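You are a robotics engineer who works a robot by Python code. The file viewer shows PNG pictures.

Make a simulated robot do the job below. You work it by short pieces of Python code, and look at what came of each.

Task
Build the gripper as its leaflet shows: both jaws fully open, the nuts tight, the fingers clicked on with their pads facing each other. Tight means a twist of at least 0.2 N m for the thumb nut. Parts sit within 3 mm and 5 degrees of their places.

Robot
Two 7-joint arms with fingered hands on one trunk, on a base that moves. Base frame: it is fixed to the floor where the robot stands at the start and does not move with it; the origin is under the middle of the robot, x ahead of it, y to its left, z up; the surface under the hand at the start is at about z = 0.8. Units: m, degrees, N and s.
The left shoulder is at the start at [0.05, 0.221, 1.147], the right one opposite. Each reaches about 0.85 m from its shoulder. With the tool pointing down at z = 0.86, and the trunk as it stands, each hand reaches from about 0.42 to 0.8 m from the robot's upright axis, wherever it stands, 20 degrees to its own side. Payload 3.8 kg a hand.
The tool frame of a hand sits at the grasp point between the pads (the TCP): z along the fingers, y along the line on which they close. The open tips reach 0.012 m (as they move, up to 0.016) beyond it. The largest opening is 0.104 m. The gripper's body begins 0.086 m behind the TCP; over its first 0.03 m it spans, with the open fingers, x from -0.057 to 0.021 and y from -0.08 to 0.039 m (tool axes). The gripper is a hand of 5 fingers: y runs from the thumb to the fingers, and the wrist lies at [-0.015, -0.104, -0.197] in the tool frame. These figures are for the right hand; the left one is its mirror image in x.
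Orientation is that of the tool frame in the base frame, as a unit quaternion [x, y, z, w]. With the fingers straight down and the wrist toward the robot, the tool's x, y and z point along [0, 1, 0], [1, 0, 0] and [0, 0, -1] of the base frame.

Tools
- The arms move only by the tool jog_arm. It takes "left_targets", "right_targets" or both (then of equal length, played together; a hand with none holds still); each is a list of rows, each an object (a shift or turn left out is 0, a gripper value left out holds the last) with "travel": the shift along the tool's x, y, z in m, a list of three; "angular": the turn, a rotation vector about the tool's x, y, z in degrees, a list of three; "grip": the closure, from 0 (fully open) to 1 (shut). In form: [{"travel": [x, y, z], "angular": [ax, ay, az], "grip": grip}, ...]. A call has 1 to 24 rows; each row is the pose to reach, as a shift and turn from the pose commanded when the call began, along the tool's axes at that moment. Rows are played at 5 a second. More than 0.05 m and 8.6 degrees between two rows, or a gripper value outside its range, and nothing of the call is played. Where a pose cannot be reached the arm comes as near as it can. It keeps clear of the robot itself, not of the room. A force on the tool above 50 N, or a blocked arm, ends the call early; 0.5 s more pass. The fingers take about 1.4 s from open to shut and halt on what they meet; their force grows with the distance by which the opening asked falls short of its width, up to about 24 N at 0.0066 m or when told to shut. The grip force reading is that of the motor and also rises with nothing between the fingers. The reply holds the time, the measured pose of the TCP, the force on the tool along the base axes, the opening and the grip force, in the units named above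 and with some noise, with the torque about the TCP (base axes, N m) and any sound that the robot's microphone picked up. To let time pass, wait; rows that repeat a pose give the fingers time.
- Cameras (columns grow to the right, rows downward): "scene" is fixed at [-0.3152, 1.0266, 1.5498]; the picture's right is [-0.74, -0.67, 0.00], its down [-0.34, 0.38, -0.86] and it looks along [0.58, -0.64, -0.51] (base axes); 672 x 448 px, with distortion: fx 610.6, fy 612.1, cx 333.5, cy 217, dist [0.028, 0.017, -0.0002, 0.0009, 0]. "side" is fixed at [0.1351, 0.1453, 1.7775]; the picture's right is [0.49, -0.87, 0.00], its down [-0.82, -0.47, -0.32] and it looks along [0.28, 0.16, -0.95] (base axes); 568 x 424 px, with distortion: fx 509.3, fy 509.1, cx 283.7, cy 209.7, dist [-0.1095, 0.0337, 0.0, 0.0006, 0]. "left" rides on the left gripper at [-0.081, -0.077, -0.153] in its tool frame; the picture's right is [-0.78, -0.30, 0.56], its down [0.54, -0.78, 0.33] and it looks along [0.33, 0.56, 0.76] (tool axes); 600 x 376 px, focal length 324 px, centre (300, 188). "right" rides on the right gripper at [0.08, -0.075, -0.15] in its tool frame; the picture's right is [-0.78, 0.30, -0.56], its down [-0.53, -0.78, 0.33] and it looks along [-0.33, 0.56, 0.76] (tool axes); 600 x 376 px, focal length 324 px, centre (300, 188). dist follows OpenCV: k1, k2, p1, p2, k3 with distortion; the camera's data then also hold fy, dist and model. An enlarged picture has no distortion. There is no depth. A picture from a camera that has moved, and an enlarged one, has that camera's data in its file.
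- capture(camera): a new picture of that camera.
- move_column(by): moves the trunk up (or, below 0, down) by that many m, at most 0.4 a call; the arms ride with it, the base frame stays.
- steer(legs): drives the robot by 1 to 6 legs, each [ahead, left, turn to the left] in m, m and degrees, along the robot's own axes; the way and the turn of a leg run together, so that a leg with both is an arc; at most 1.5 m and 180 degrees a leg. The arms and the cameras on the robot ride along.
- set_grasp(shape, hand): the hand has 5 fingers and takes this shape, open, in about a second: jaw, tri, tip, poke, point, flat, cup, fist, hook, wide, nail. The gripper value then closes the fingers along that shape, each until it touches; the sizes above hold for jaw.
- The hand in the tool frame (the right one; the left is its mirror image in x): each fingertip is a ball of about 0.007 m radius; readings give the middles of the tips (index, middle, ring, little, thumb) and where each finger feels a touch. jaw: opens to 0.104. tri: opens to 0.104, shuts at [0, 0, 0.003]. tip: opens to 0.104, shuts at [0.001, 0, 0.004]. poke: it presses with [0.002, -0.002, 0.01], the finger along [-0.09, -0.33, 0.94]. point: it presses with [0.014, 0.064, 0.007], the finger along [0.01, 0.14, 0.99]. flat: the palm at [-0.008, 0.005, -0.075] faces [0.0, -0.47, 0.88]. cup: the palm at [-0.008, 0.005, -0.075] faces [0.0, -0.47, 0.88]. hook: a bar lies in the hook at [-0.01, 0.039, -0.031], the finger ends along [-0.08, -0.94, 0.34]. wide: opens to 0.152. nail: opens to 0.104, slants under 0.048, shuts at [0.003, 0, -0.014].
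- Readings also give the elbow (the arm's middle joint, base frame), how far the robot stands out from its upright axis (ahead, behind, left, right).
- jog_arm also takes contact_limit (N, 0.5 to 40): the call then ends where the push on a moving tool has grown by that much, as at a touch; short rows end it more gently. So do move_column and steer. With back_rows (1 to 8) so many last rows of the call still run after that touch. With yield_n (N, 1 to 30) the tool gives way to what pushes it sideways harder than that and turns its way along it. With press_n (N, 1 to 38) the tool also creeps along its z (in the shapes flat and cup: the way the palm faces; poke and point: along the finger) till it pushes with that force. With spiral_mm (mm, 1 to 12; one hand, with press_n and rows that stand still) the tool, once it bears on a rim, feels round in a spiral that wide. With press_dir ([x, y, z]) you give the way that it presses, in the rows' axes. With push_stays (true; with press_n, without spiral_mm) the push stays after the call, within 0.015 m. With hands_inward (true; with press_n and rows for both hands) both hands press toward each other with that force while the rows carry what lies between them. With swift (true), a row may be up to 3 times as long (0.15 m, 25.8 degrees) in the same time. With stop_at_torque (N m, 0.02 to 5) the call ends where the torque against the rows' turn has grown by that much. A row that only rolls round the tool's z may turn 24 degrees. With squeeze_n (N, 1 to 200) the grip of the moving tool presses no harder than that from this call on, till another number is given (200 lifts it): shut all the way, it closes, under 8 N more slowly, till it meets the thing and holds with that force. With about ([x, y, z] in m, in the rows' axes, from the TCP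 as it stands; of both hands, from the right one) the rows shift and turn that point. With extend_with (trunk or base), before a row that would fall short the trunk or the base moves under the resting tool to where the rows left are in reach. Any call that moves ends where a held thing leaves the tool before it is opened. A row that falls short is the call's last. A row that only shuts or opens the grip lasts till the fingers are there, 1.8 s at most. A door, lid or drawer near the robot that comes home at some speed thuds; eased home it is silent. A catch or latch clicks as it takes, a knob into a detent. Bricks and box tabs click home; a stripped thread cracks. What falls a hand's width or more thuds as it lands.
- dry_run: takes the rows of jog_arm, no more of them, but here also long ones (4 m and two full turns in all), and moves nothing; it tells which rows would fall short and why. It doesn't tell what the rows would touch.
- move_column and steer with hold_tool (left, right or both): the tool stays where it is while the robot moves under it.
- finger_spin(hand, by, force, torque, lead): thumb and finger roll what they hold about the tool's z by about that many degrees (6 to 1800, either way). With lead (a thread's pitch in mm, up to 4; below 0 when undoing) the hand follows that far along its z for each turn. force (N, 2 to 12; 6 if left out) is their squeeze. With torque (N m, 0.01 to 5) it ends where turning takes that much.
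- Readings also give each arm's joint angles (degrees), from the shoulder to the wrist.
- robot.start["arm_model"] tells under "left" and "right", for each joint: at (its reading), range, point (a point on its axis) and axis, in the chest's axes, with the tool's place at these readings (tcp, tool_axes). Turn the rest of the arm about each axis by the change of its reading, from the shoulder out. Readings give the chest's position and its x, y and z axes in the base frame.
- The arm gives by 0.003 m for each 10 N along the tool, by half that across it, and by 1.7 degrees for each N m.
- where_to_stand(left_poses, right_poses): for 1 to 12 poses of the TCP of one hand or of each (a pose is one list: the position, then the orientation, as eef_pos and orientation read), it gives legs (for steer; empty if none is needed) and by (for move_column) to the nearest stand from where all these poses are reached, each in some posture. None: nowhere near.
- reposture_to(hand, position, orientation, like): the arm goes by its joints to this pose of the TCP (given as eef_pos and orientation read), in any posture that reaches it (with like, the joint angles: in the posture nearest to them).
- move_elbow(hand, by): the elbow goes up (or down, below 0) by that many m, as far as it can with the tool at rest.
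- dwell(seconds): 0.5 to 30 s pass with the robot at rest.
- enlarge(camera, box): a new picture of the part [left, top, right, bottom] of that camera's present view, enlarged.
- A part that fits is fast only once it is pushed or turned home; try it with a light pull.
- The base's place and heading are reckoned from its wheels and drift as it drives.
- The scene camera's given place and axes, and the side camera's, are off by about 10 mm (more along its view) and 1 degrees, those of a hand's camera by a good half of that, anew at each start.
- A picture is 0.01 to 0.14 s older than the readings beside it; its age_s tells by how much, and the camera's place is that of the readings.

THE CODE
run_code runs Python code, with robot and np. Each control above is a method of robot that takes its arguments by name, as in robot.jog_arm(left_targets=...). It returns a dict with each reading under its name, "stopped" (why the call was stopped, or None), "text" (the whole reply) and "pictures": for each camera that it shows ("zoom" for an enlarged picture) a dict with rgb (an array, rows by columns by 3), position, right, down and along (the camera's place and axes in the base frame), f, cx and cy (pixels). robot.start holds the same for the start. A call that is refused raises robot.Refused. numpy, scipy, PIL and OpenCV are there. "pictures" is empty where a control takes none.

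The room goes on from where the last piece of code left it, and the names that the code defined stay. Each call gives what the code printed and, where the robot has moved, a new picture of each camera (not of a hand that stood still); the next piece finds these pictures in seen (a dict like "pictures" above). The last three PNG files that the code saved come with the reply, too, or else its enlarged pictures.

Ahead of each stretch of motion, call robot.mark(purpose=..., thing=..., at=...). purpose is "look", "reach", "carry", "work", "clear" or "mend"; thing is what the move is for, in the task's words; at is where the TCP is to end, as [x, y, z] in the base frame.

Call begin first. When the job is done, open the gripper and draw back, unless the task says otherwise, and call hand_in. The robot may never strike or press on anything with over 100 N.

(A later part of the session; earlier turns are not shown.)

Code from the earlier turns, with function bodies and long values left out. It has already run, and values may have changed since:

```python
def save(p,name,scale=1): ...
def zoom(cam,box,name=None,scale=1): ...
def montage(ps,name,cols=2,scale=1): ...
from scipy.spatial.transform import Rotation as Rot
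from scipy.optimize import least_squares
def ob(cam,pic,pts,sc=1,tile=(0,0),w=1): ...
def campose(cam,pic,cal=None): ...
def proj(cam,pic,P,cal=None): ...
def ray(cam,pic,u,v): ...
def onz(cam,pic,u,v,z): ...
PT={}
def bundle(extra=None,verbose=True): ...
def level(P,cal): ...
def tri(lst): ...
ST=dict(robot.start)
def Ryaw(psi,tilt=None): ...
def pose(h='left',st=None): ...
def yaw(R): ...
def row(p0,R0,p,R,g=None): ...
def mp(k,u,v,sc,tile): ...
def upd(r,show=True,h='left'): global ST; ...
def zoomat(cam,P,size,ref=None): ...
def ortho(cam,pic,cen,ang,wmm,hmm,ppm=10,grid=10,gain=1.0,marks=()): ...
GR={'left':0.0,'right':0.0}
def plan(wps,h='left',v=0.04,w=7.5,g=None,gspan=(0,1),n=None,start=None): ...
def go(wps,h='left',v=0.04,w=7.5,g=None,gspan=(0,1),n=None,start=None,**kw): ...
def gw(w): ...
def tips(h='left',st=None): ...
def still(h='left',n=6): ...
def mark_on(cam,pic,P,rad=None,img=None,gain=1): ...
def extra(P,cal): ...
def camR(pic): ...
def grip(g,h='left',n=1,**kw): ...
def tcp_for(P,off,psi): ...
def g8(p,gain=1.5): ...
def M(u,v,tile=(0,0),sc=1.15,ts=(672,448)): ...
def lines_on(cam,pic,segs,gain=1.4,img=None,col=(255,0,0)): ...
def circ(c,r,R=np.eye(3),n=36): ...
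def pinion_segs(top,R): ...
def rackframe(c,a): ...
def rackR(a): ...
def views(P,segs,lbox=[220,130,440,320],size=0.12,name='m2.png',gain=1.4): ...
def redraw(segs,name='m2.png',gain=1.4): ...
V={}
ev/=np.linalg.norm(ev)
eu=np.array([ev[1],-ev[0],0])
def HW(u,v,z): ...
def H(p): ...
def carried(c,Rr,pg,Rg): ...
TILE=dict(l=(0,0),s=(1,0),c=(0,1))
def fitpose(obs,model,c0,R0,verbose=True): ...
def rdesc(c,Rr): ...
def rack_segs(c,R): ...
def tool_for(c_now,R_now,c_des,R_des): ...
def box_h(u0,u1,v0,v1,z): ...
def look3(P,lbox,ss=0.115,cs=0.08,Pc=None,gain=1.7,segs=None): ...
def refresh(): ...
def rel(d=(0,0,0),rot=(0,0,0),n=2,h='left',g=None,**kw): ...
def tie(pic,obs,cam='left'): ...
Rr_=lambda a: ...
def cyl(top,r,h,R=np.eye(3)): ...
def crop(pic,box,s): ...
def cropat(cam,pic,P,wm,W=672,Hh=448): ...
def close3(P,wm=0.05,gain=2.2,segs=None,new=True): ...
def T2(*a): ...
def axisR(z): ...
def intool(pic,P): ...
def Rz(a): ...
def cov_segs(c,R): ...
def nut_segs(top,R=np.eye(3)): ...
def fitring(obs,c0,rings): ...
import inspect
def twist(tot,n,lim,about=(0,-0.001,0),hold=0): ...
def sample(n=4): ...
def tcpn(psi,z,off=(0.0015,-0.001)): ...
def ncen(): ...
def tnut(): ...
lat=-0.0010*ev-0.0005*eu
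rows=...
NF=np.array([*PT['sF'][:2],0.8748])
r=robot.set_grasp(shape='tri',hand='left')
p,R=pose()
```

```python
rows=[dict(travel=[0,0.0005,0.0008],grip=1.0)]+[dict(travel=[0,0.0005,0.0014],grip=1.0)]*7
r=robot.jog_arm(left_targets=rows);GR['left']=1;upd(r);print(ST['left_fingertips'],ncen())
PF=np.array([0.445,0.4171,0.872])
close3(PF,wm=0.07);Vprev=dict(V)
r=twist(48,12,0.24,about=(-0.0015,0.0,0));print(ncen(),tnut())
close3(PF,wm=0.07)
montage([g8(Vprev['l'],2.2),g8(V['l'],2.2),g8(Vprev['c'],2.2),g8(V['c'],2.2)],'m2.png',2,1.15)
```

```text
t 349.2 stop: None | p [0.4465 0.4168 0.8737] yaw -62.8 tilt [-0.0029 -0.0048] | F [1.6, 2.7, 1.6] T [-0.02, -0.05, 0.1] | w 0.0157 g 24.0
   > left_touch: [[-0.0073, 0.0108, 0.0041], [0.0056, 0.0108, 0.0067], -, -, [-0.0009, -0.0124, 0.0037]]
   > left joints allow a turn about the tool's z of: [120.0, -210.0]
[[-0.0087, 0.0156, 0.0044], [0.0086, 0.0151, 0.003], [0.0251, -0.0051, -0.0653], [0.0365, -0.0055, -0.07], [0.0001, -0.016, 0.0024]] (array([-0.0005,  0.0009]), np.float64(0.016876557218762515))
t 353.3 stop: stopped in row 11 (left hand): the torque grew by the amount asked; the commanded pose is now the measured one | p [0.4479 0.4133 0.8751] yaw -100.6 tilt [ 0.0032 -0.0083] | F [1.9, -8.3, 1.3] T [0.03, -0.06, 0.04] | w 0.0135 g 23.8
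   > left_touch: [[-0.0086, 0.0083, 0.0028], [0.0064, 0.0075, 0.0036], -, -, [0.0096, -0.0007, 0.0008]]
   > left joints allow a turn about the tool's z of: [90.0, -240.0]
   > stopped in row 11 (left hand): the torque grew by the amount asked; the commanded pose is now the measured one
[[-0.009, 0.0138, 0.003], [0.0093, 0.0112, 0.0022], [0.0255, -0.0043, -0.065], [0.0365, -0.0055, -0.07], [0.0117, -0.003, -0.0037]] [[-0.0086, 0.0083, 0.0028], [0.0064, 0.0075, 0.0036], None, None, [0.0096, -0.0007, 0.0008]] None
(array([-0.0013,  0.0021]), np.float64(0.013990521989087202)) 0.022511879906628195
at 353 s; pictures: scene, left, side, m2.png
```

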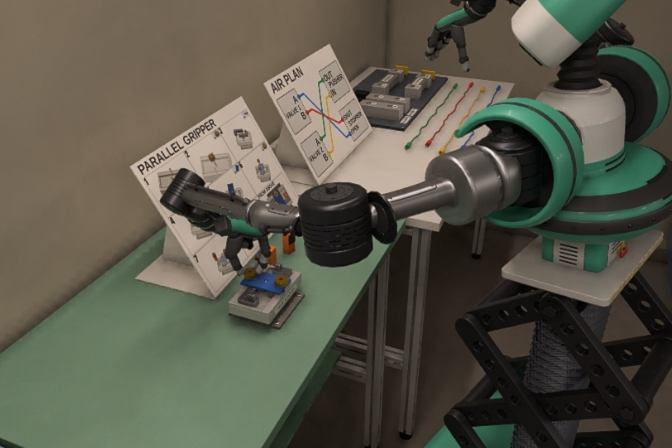

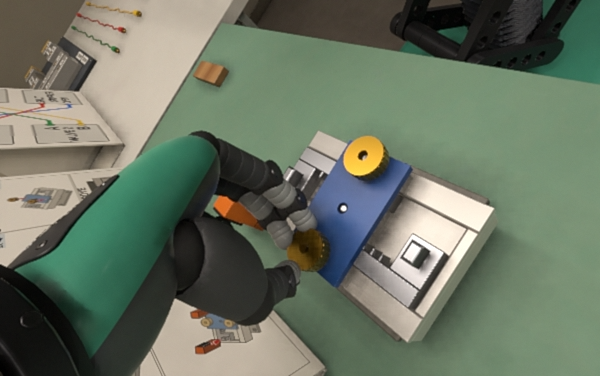

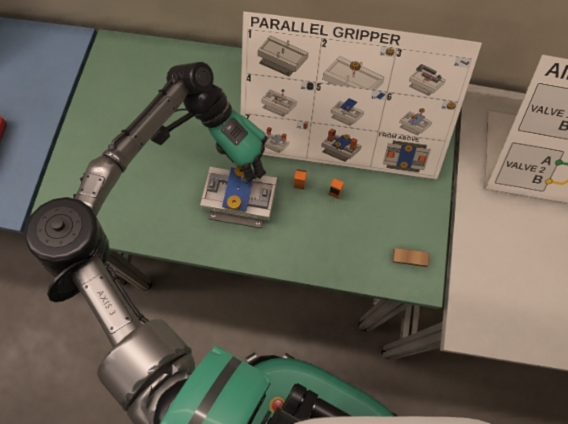

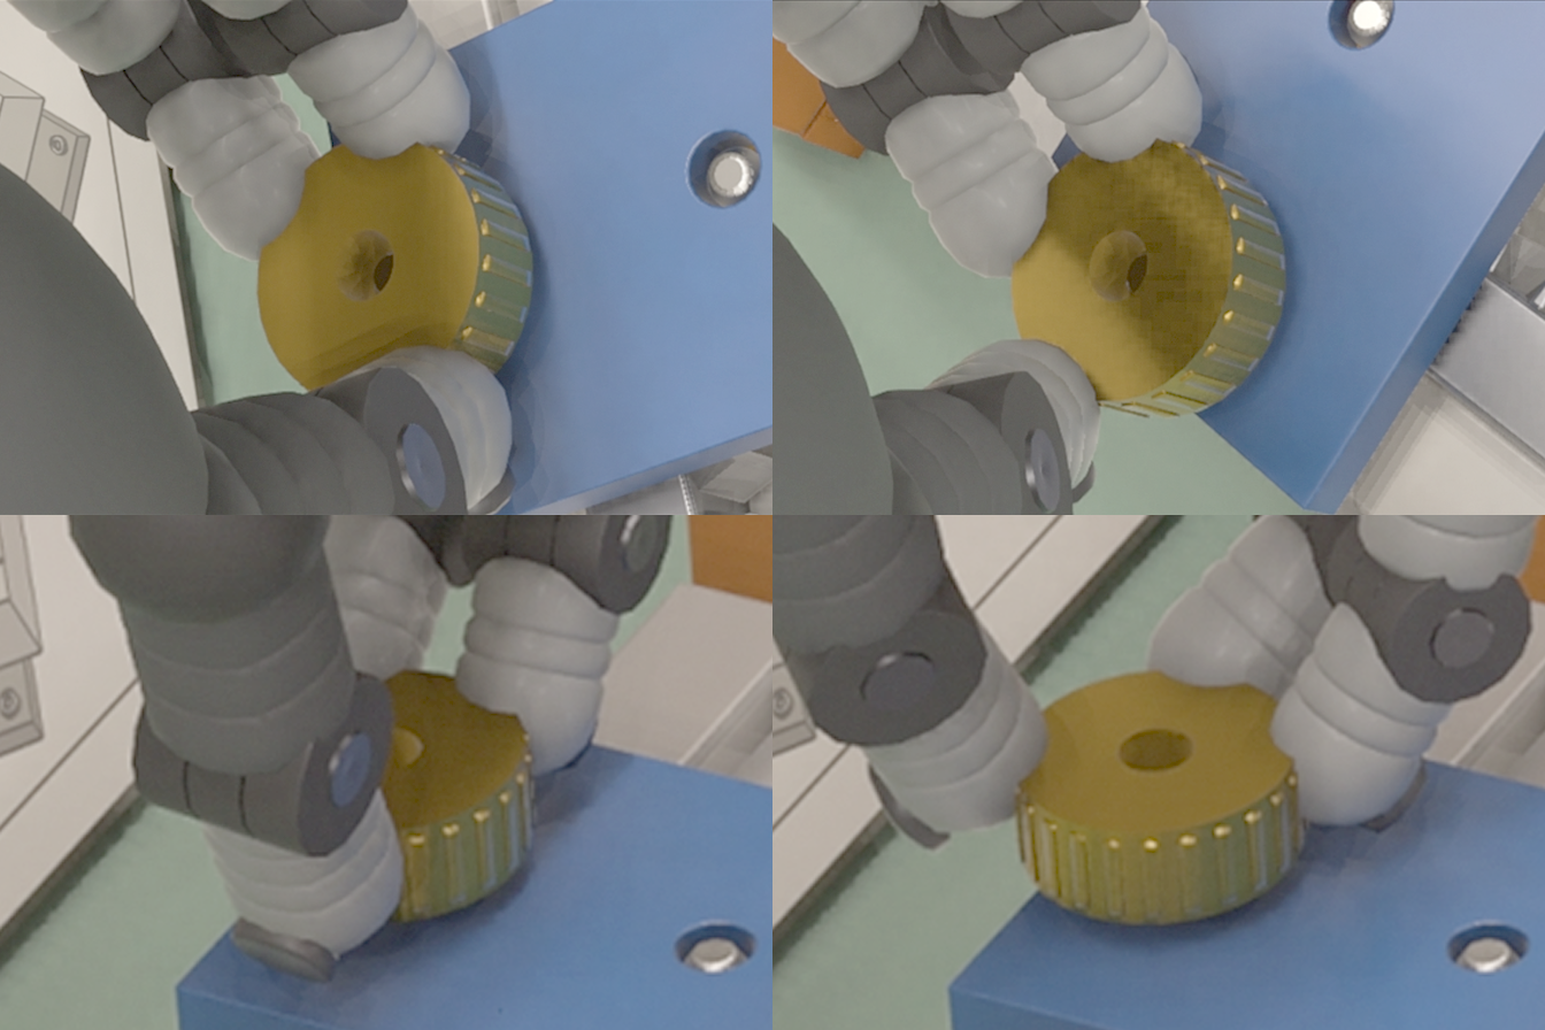

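```python
robot.mark(purpose='clear',thing='second thumb nut',at=[0.447,0.414,0.9])
rows=[dict(travel=[0.001,-0.001,-0.001],grip=0.75),dict(travel=[0.0015,-0.002,-0.003],grip=0.58),dict(travel=[0.001,-0.002,-0.009],grip=0.55),dict(travel=[0.0,-0.002,-0.019],grip=0.55),dict(travel=[0.0,-0.002,-0.026],grip=0.55)]
r=robot.jog_arm(left_targets=rows);GR['left']=0.55;upd(r)
close3(PF,wm=0.07);a=g8(V['c'],2.2)
F1=np.mean([PT['f1'+k] for k in 'abcd'],0);F2=np.mean([PT['f2'+k] for k in 'abcd'],0);print(F1,F2,H(F1),H(F2))
ims=[g8(cropat(cam,zoomat(cam,F-[0,0,0.022],0.11),F-[0,0,0.022],0.105),1.8) for F in (F1,F2) for cam in ('side','scene')]
montage(ims,'m2.png',2,1.15);save(a,'m3.png')
```

```text
t 354.8 stop: None | p [0.4472 0.4178 0.9014] yaw -100.7 tilt [ 0.0038 -0.0024] | F [-0.4, -0.5, 0.2] T [-0.03, 0.02, 0.0] | w 0.0473 g 0.1
   > left joints allow a turn about the tool's z of: [90.0, -250.0]
[0.5007 0.3152 0.8526] [0.5197 0.2429 0.8522] [114.3239  52.9958 852.5554] [188.9401  47.8854 852.2344]
at 355 s; pictures: scene, left, side, m2.png, m3.png
```

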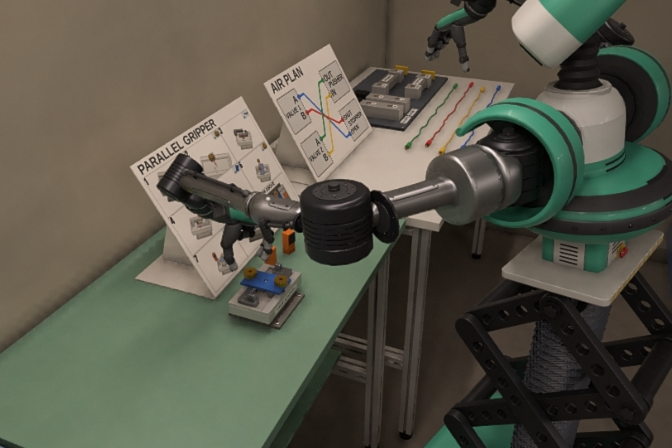

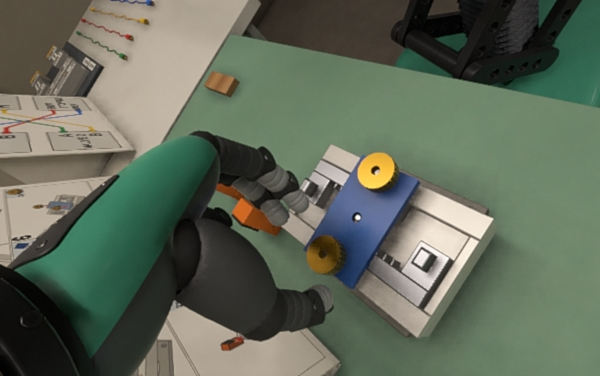

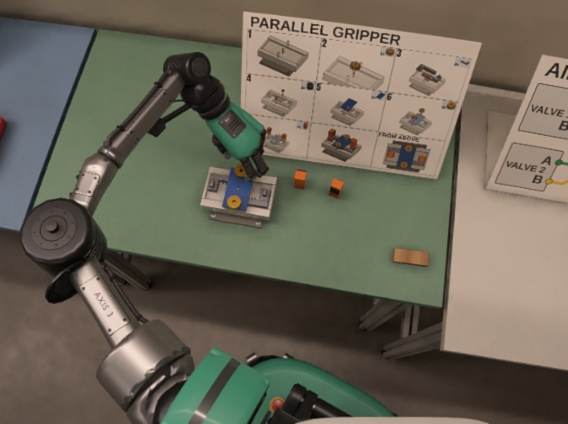

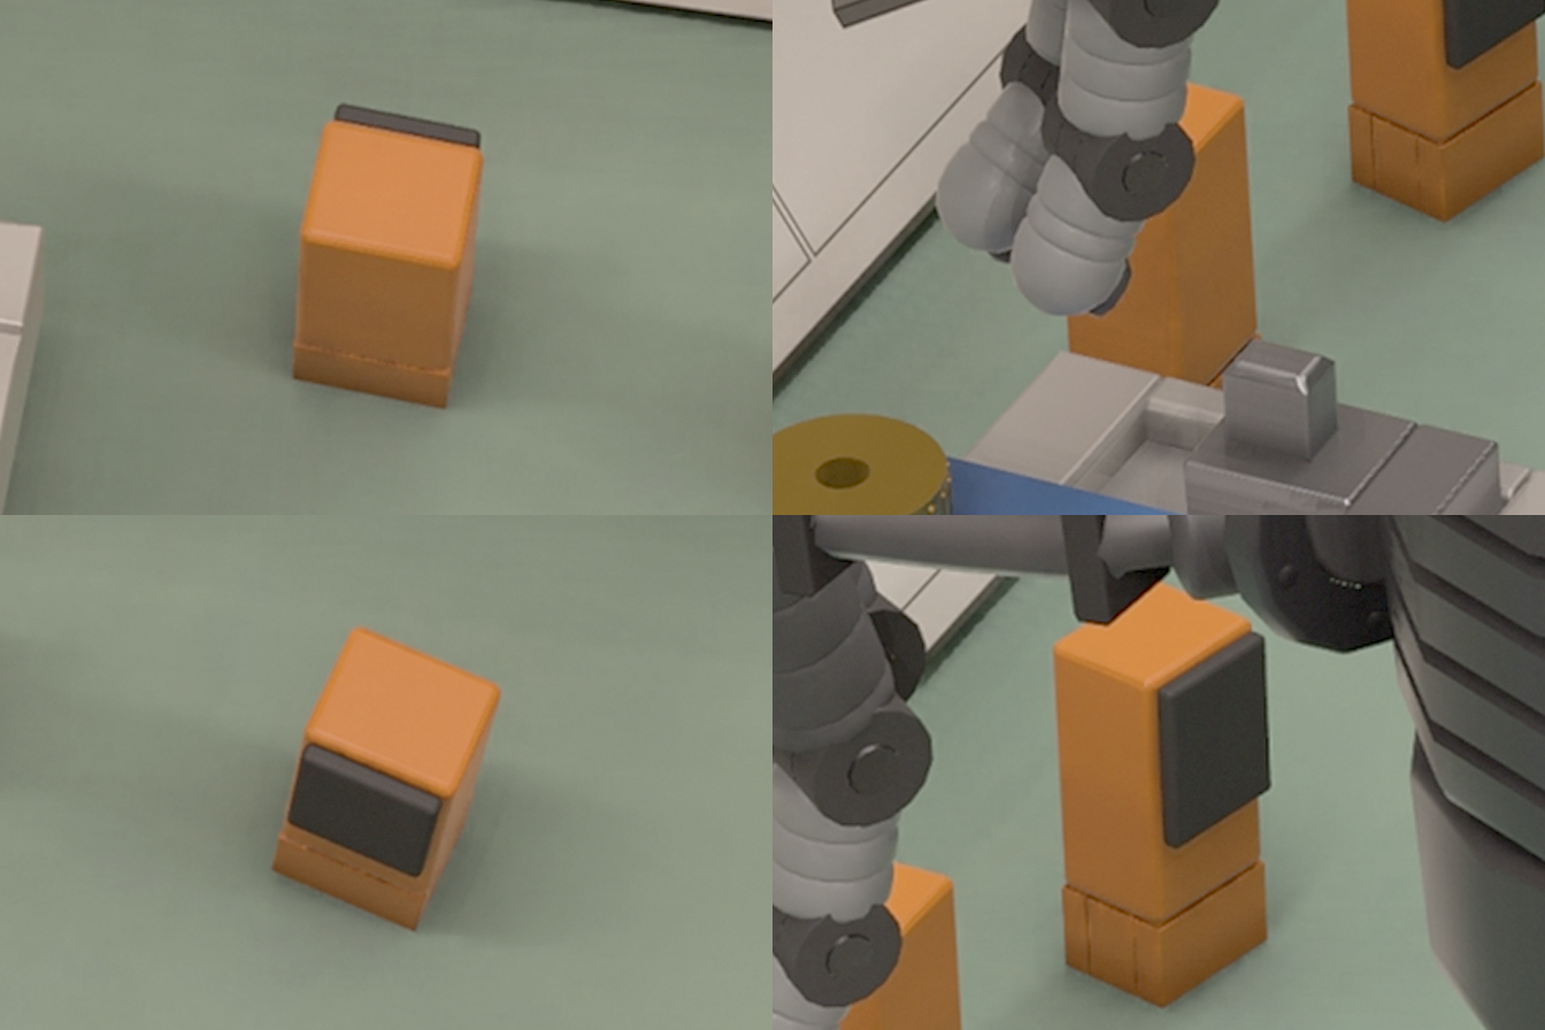

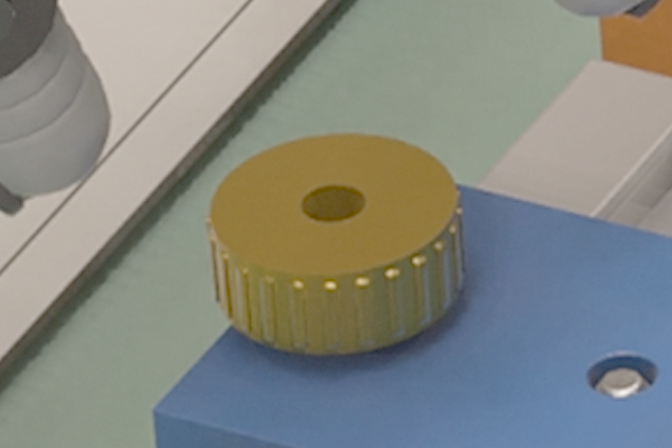

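```python
pics={}
for i,F in enumerate((F1,F2)):
    for cam in ('side','scene'): pics[(i,cam)]=cropat(cam,zoomat(cam,F-[0,0,0.022],0.11),F-[0,0,0.022],0.105)
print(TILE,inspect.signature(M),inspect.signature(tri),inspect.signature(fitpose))
def px(u,v):
    c=int(u>=773);r=int(v>=515);return np.array([(u-773*c)/1.15,(v-515*r)/1.15])
print(M(1162,1006,TILE['s']) if 0 else '',px(1162,1006))
def fmodel(d,w,h): return dict(bFL=(d/2,w/2,0),bFR=(d/2,-w/2,0),bBL=(-d/2,w/2,0),bBR=(-d/2,-w/2,0),tFL=(d/2,w/2,h),tFR=(d/2,-w/2,h),tBL=(-d/2,w/2,h),tBR=(-d/2,-w/2,h))
# local x = pad normal, y = 90 deg ccw of it
o2=[('side','bFR',274,869),('side','bFL',416,931),('side','tBR',357,626),('side','tBL',501,690),('side','tFL',449,799),('side','tFR',303,735),
    ('scene','bBR',1066,963),('scene','bFR',1162,1006),('scene','bFL',1266,938),('scene','tBR',1054,646),('scene','tFR',1147,686),('scene','tFL',1251,623)]
def res(x):
    m=fmodel(*x[4:7]);r=[]
    for cam,n,u,v in o2: r+=list(proj(cam,pics[(1,cam)],x[:3]+Rz(x[3])@np.array(m[n]))-px(u,v))
    return np.array(r)
s=least_squares(res,[*F2[:2],0.801,184,0.017,0.021,0.051],x_scale=[1e-3]*3+[1]+[1e-3]*3);print(s.x,np.round(s.fun,1));X2=s.x
o1=[('side','bBL',293,378),('side','bBR',446,408),('side','tFL',326,120),('side','tFR',484,149),('side','tBR',460,268),('side','tBL',301,238),('scene','tBR',1245,98)]
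def res1(x):
    m=fmodel(*X2[4:7]);r=[]
    for cam,n,u,v in o1: r+=list(proj(cam,pics[(0,cam)],np.array([x[0],x[1],X2[2]])+Rz(x[2])@np.array(m[n]))-px(u,v))
    return np.array(r)
s=least_squares(res1,[*F1[:2],17],x_scale=[1e-3]*2+[1]);print(s.x,np.round(s.fun,1));X1=s.x
```

```text
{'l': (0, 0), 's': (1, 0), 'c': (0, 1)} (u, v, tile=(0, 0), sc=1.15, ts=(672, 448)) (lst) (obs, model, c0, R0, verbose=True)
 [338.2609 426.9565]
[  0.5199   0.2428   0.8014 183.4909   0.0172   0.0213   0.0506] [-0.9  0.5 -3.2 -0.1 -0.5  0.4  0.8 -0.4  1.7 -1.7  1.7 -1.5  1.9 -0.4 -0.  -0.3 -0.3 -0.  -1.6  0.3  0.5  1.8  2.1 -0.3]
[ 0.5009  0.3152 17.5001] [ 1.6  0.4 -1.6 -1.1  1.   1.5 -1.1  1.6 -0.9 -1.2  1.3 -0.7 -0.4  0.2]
at 355 s; pictures: 781_zoom.png, 783_zoom.png, 785_zoom.png
```

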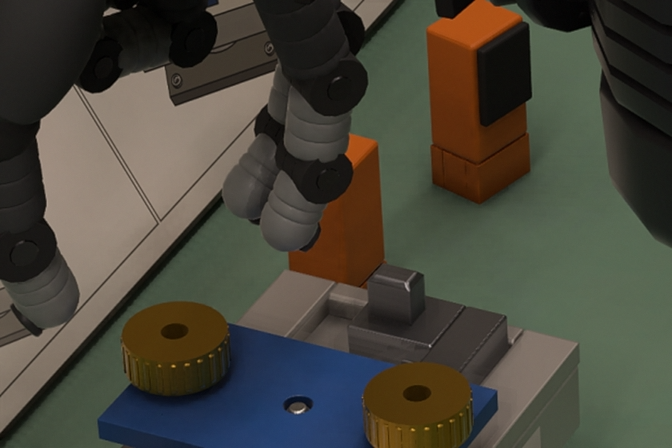

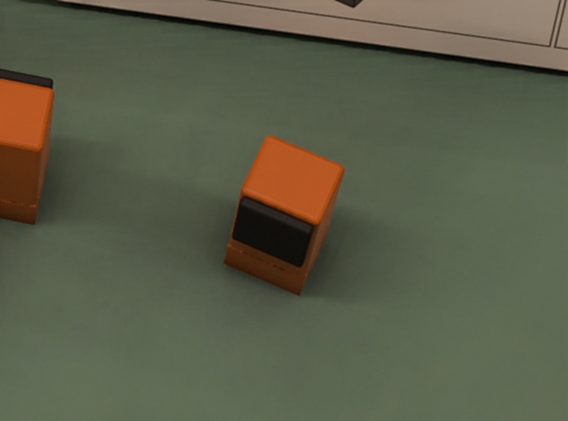

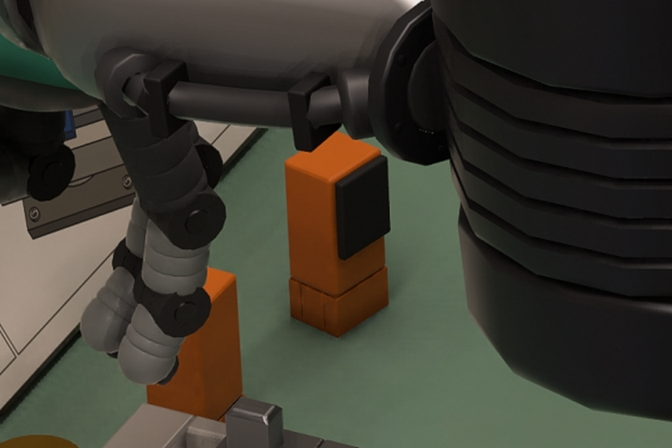

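```python
P=HW(-42,-58,0.803)
close3(P,wm=0.06,gain=2.0)
B1=np.array([X1[0],X1[1],0.8014]);B2=np.array([X2[0],X2[1],0.8014])
p0,R0=pose()
def dry(poses):
    rows=[dict(travel=[float(a) for a in R0.T@(np.array(p)-p0)],angular=[float(a) for a in np.degrees(Rot.from_matrix(R0.T@Ryaw(y)).as_rotvec())]) for p,y in poses]
    print(robot.dry_run(left_targets=rows)['text'])
dry([([0.47,0.37,0.92],-45),([*B1[:2],0.89],10),([*B1[:2],0.842],17.5),([*B1[:2],0.93],17.5),(HW(0,0,0.93),-30),(HW(-52.3,0,0.92),-71.3),(HW(-52.3,0,0.895),-71.3)])
```

```text
every row is in reach
left fingertips at the last pose, as now bent (base frame): [[0.398, 0.425, 0.89], [0.415, 0.43, 0.89], [0.418, 0.471, 0.95], [0.428, 0.475, 0.956], [0.385, 0.486, 0.891]]
at 355 s; pictures: scene, side, m2.png
```

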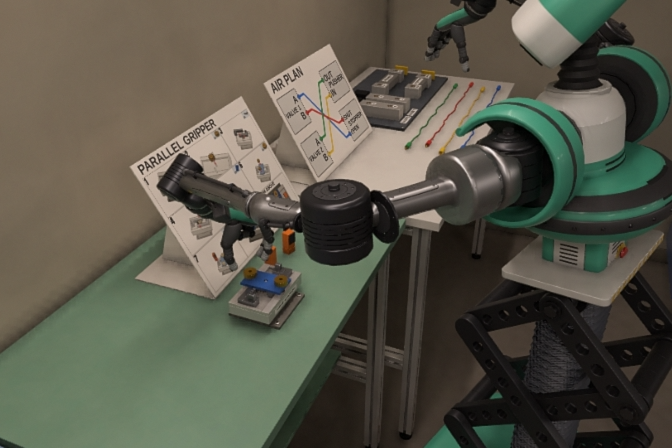

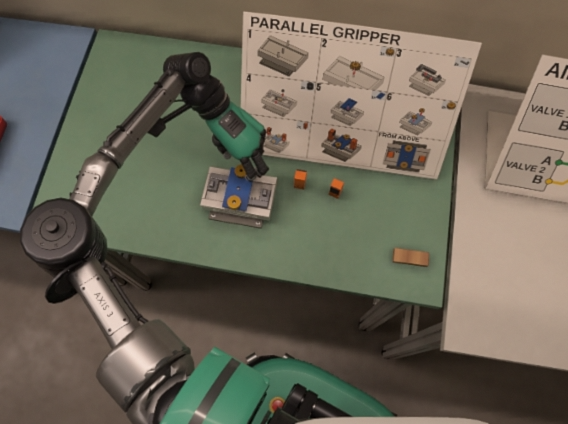

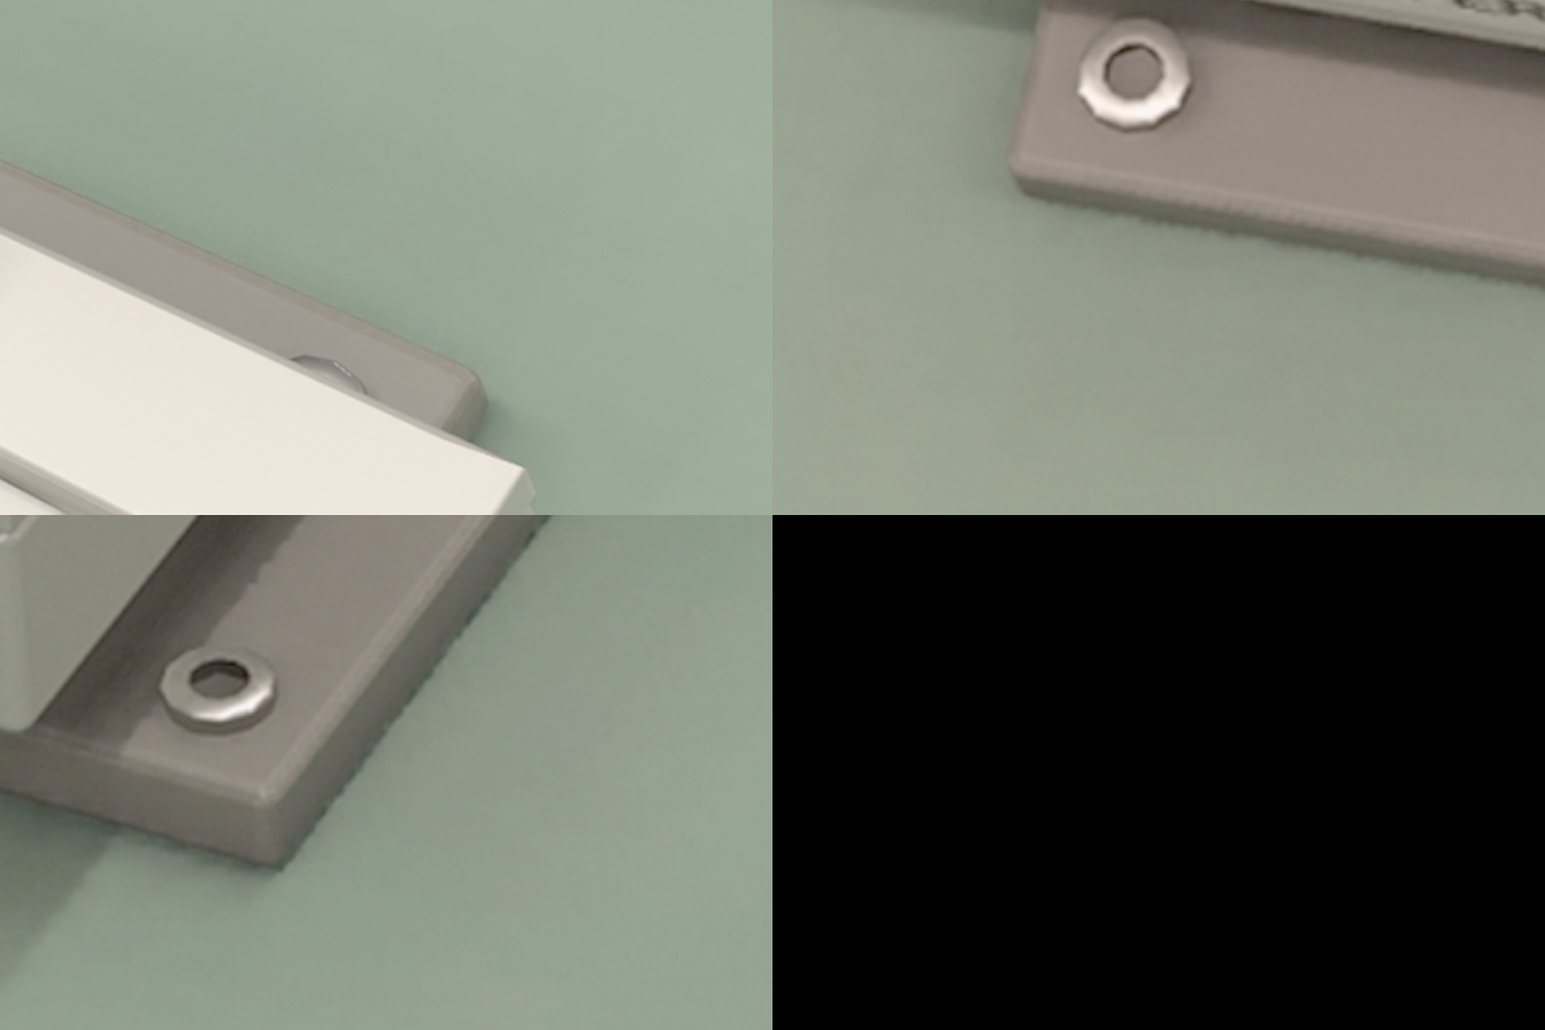

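```python
try: print(T2(('s',1024,194),('c',274,866)))
except Exception as e: print(e)
ims=[];PG={}
for k,u in (('L',-52.3),('R',52.3)):
    P=HW(u,0,0.860)
    for cam in ('side','scene'):
        PG[(k,cam)]=cropat(cam,zoomat(cam,P,0.065),P,0.06)
def boxsegs(c,R,d,w,z0,z1):
    cs=np.array([[d/2,w/2],[d/2,-w/2],[-d/2,-w/2],[-d/2,w/2],[d/2,w/2]])
    lo=np.array([c+R@[x,y,z0] for x,y in cs]);hi=np.array([c+R@[x,y,z1] for x,y in cs])
    return [lo,hi]+[np.array([lo[i],hi[i]]) for i in range(4)]
RU=Rz(-71.3)
for k,u in (('L',-52.3),('R',52.3)):
    for cam in ('side','scene'): ims.append(lines_on(cam,PG[(k,cam)],boxsegs(HW(u,0,0.8545),RU,0.008,0.012,0,0.013),1.8))
montage(ims,'m2.png',2,1.15)
```

```text
(array([0.3451, 0.4401, 0.8018]), [np.float64(0.05), np.float64(0.05)])
at 355 s; pictures: m2.png
```

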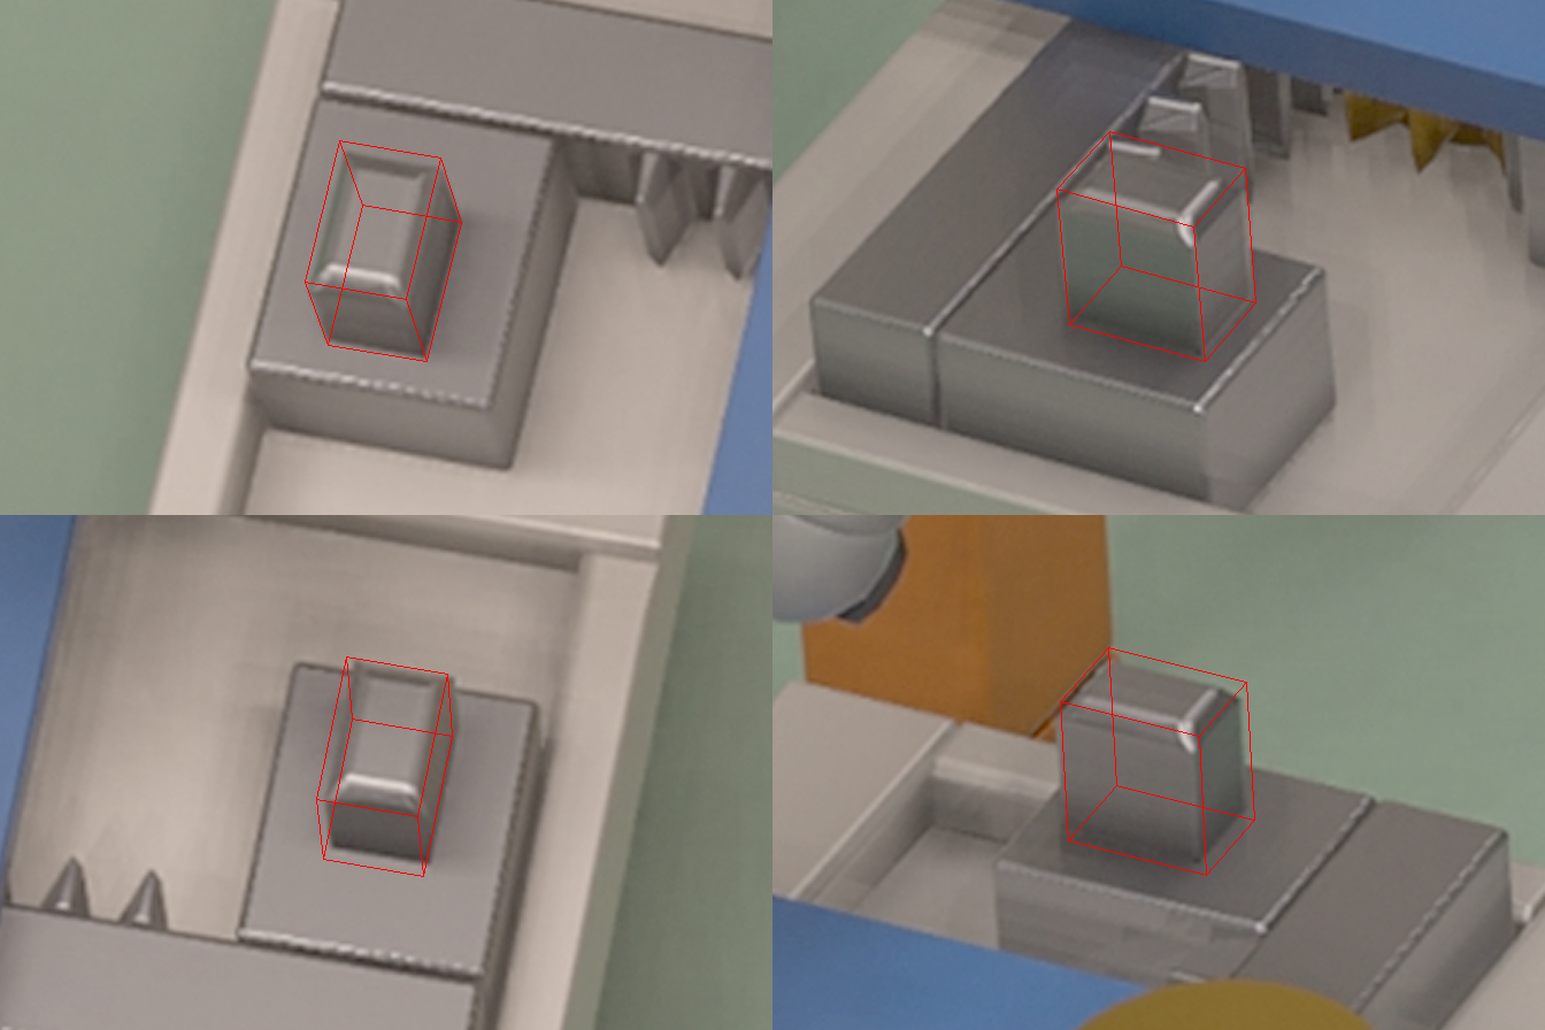

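```python
def fin_segs(b,R):
    return boxsegs(b,R,0.0172,0.0213,0,0.0506)+boxsegs(b+R@[0.0101,0,0],R,0.003,0.0195,0.0237,0.0497)[:2]
n1v=Rz(17.5)[:,0];G1=B1+0.0018*n1v;G1[2]=0.8425
robot.mark(purpose='reach',thing='first orange finger',at=[float(x) for x in G1])
wps=[(np.array([0.472,0.368,0.908]),-42),(np.array([G1[0]-0.002,G1[1]+0.004,0.893]),8),(np.array([G1[0],G1[1],0.870]),17.5)]
go(wps,g=gw(0.038),w=7.6)
print(G1,ST['left_fingertips'],ST['left_joint angles'])
views(B1+[0,0,0.04],fin_segs(B1,Rz(17.5)),lbox=[220,150,440,340],size=0.09)
```

```text
t 358.9 stop: None | p [0.5024 0.3154 0.8699] yaw 17.7 tilt [-0.0016  0.0012] | F [-0.7, 0.0, -0.2] T [-0.02, 0.02, -0.03] | w 0.0387 g 0.1
   > left joints allow a turn about the tool's z of: [210.0, -120.0]
[0.5027 0.3157 0.8425] [[-0.0092, 0.0252, 0.0044], [0.0091, 0.0267, 0.0043], [0.0251, -0.0068, -0.0556], [0.0366, -0.0079, -0.0616], [-0.0003, -0.0261, 0.0029]] [85.9, 76.5, -90.9, 119.3, 45.7, -65.3, 72.1]
at 359 s; pictures: scene, left, side, m2.png
```

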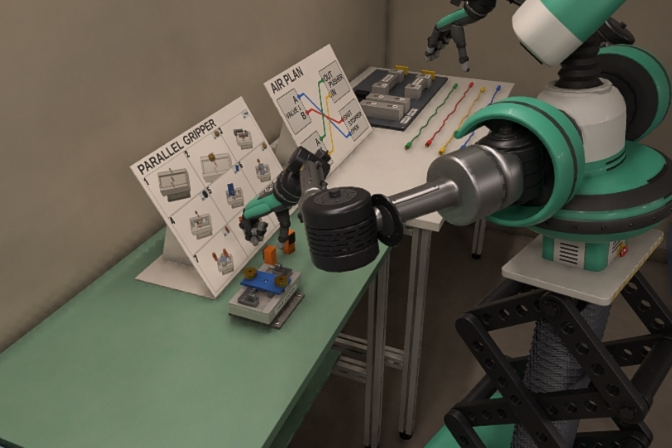

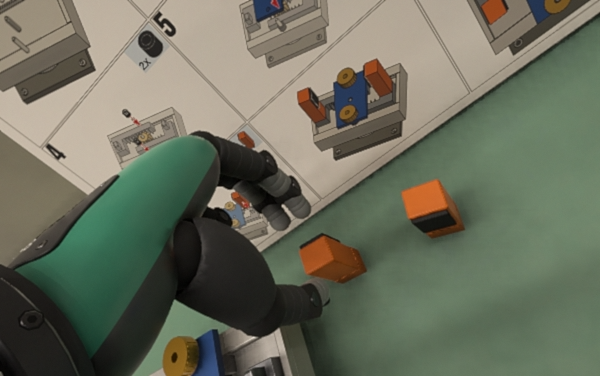

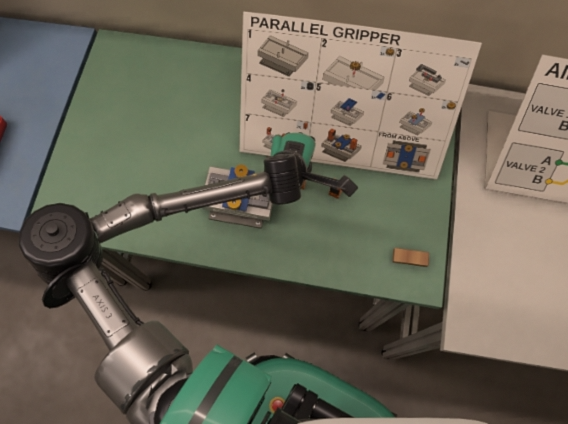

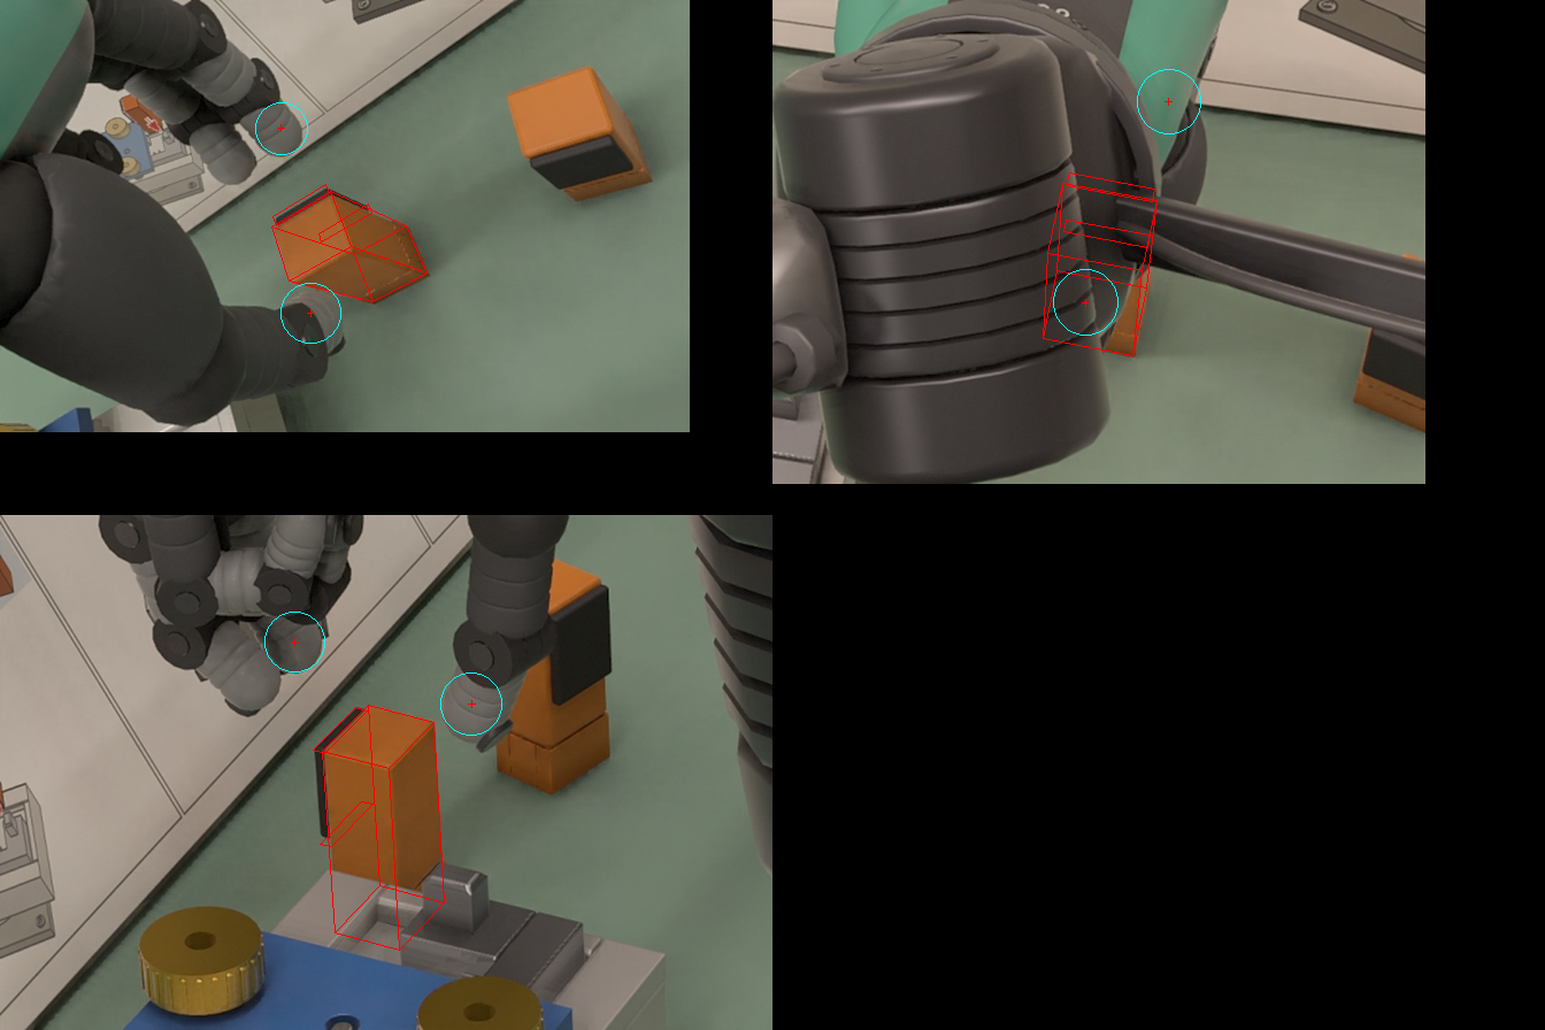

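```python
go([(G1,17.5)],n=4,g=gw(0.032))
p,R=pose();print('part in tool',R.T@(B1+0.0015*n1v+[0,0,0.0506]-p),ST['left_fingertips'])
views(B1+[0,0,0.04],fin_segs(B1,Rz(17.5)),lbox=[240,170,400,320],size=0.06,gain=1.8)
```

```text
t 360.0 stop: None | p [0.5035 0.3159 0.8415] yaw 17.6 tilt [-0.0016  0.0012] | F [-0.3, -0.2, 0.3] T [0.0, 0.03, 0.0] | w 0.0333 g 0.1
   > left joints allow a turn about the tool's z of: [210.0, -120.0]
part in tool [ 0.0001 -0.0012 -0.0105] [[-0.0093, 0.0233, 0.0033], [0.0089, 0.024, 0.0045], [0.0251, -0.0068, -0.0556], [0.0366, -0.0079, -0.0616], [0.0007, -0.0243, 0.0029]]
at 360 s; pictures: scene, left, side, m2.png
```

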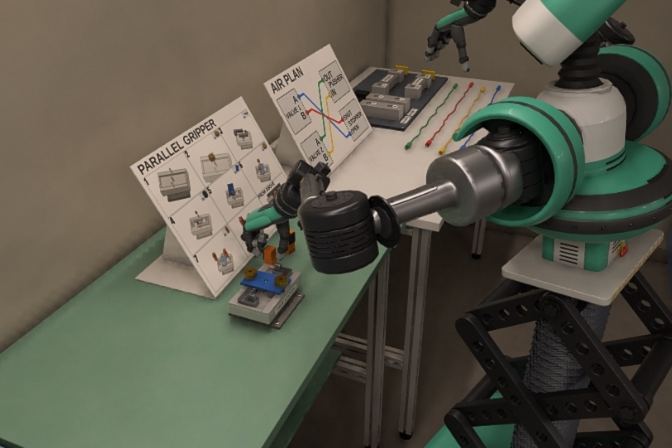

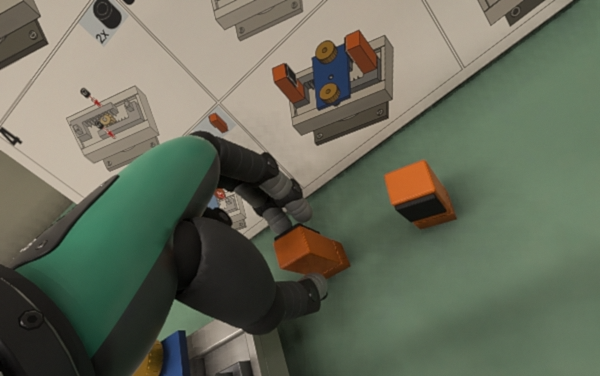

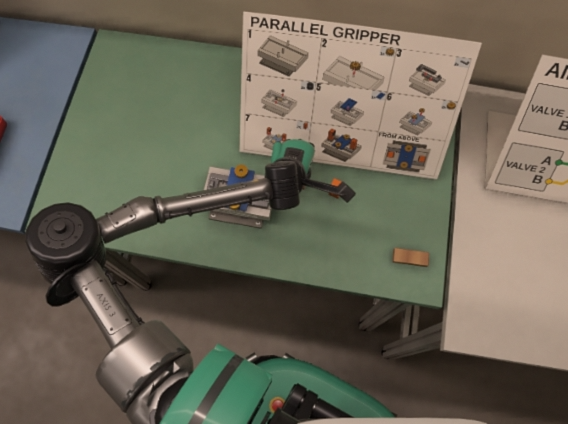

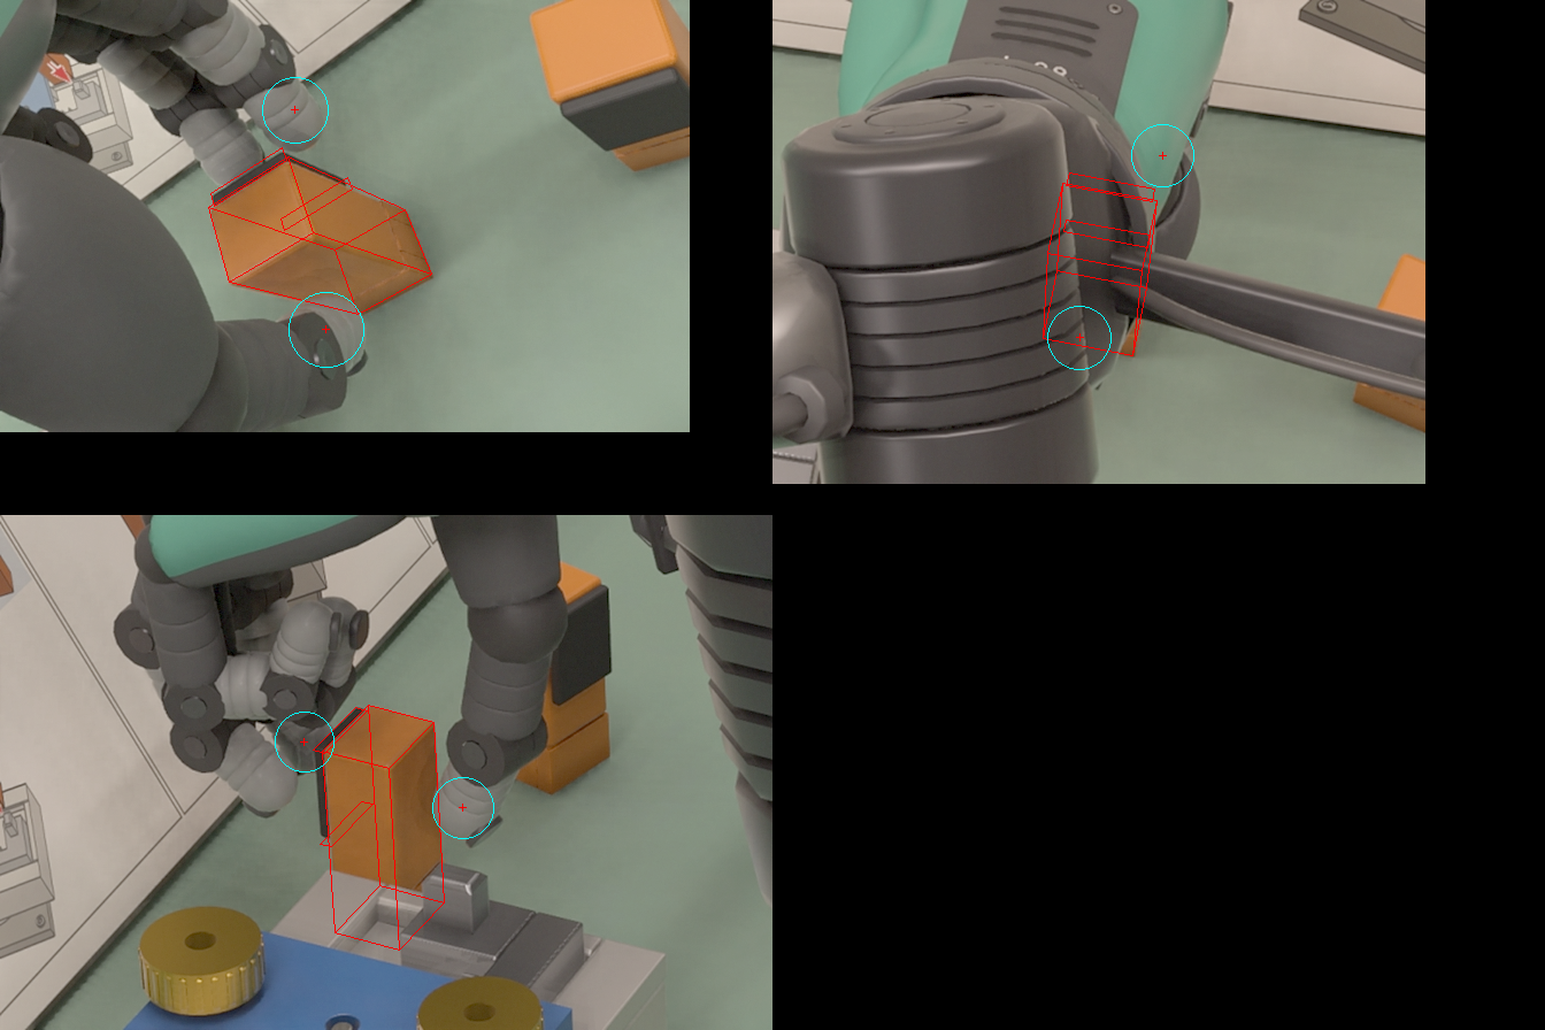

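```python
rows=[dict(travel=[0,-0.0008,0],grip=0.76),dict(travel=[0,-0.0008,0],grip=1.0),dict(travel=[0,-0.0008,0],grip=1.0),dict(travel=[0,-0.0008,0],grip=1.0)]
r=robot.jog_arm(left_targets=rows,squeeze_n=14);GR['left']=1;upd(r);print(ST['left_fingertips'])
PG1=pose()
views(B1+[0,0,0.04],fin_segs(B1,Rz(17.5)),lbox=[240,170,400,320],size=0.06,gain=1.8)
```

```text
t 361.9 stop: None | p [0.5016 0.3155 0.8416] yaw 17.6 tilt [-0.0016  0.0012] | F [0.7, 0.1, 1.3] T [-0.02, 0.0, 0.04] | w 0.0203 g 14.4
   > left_touch: [[-0.0082, 0.0116, 0.0028], [0.0086, 0.0121, 0.0024], -, -, [0.0003, -0.0092, 0.0013]]
   > left joints allow a turn about the tool's z of: [210.0, -120.0]
[[-0.0082, 0.0167, 0.0024], [0.0092, 0.0167, 0.0032], [0.0249, -0.0058, -0.0636], [0.036, -0.0073, -0.0687], [0.0, -0.0139, 0.0024]]
at 362 s; pictures: scene, left, side, m2.png
```

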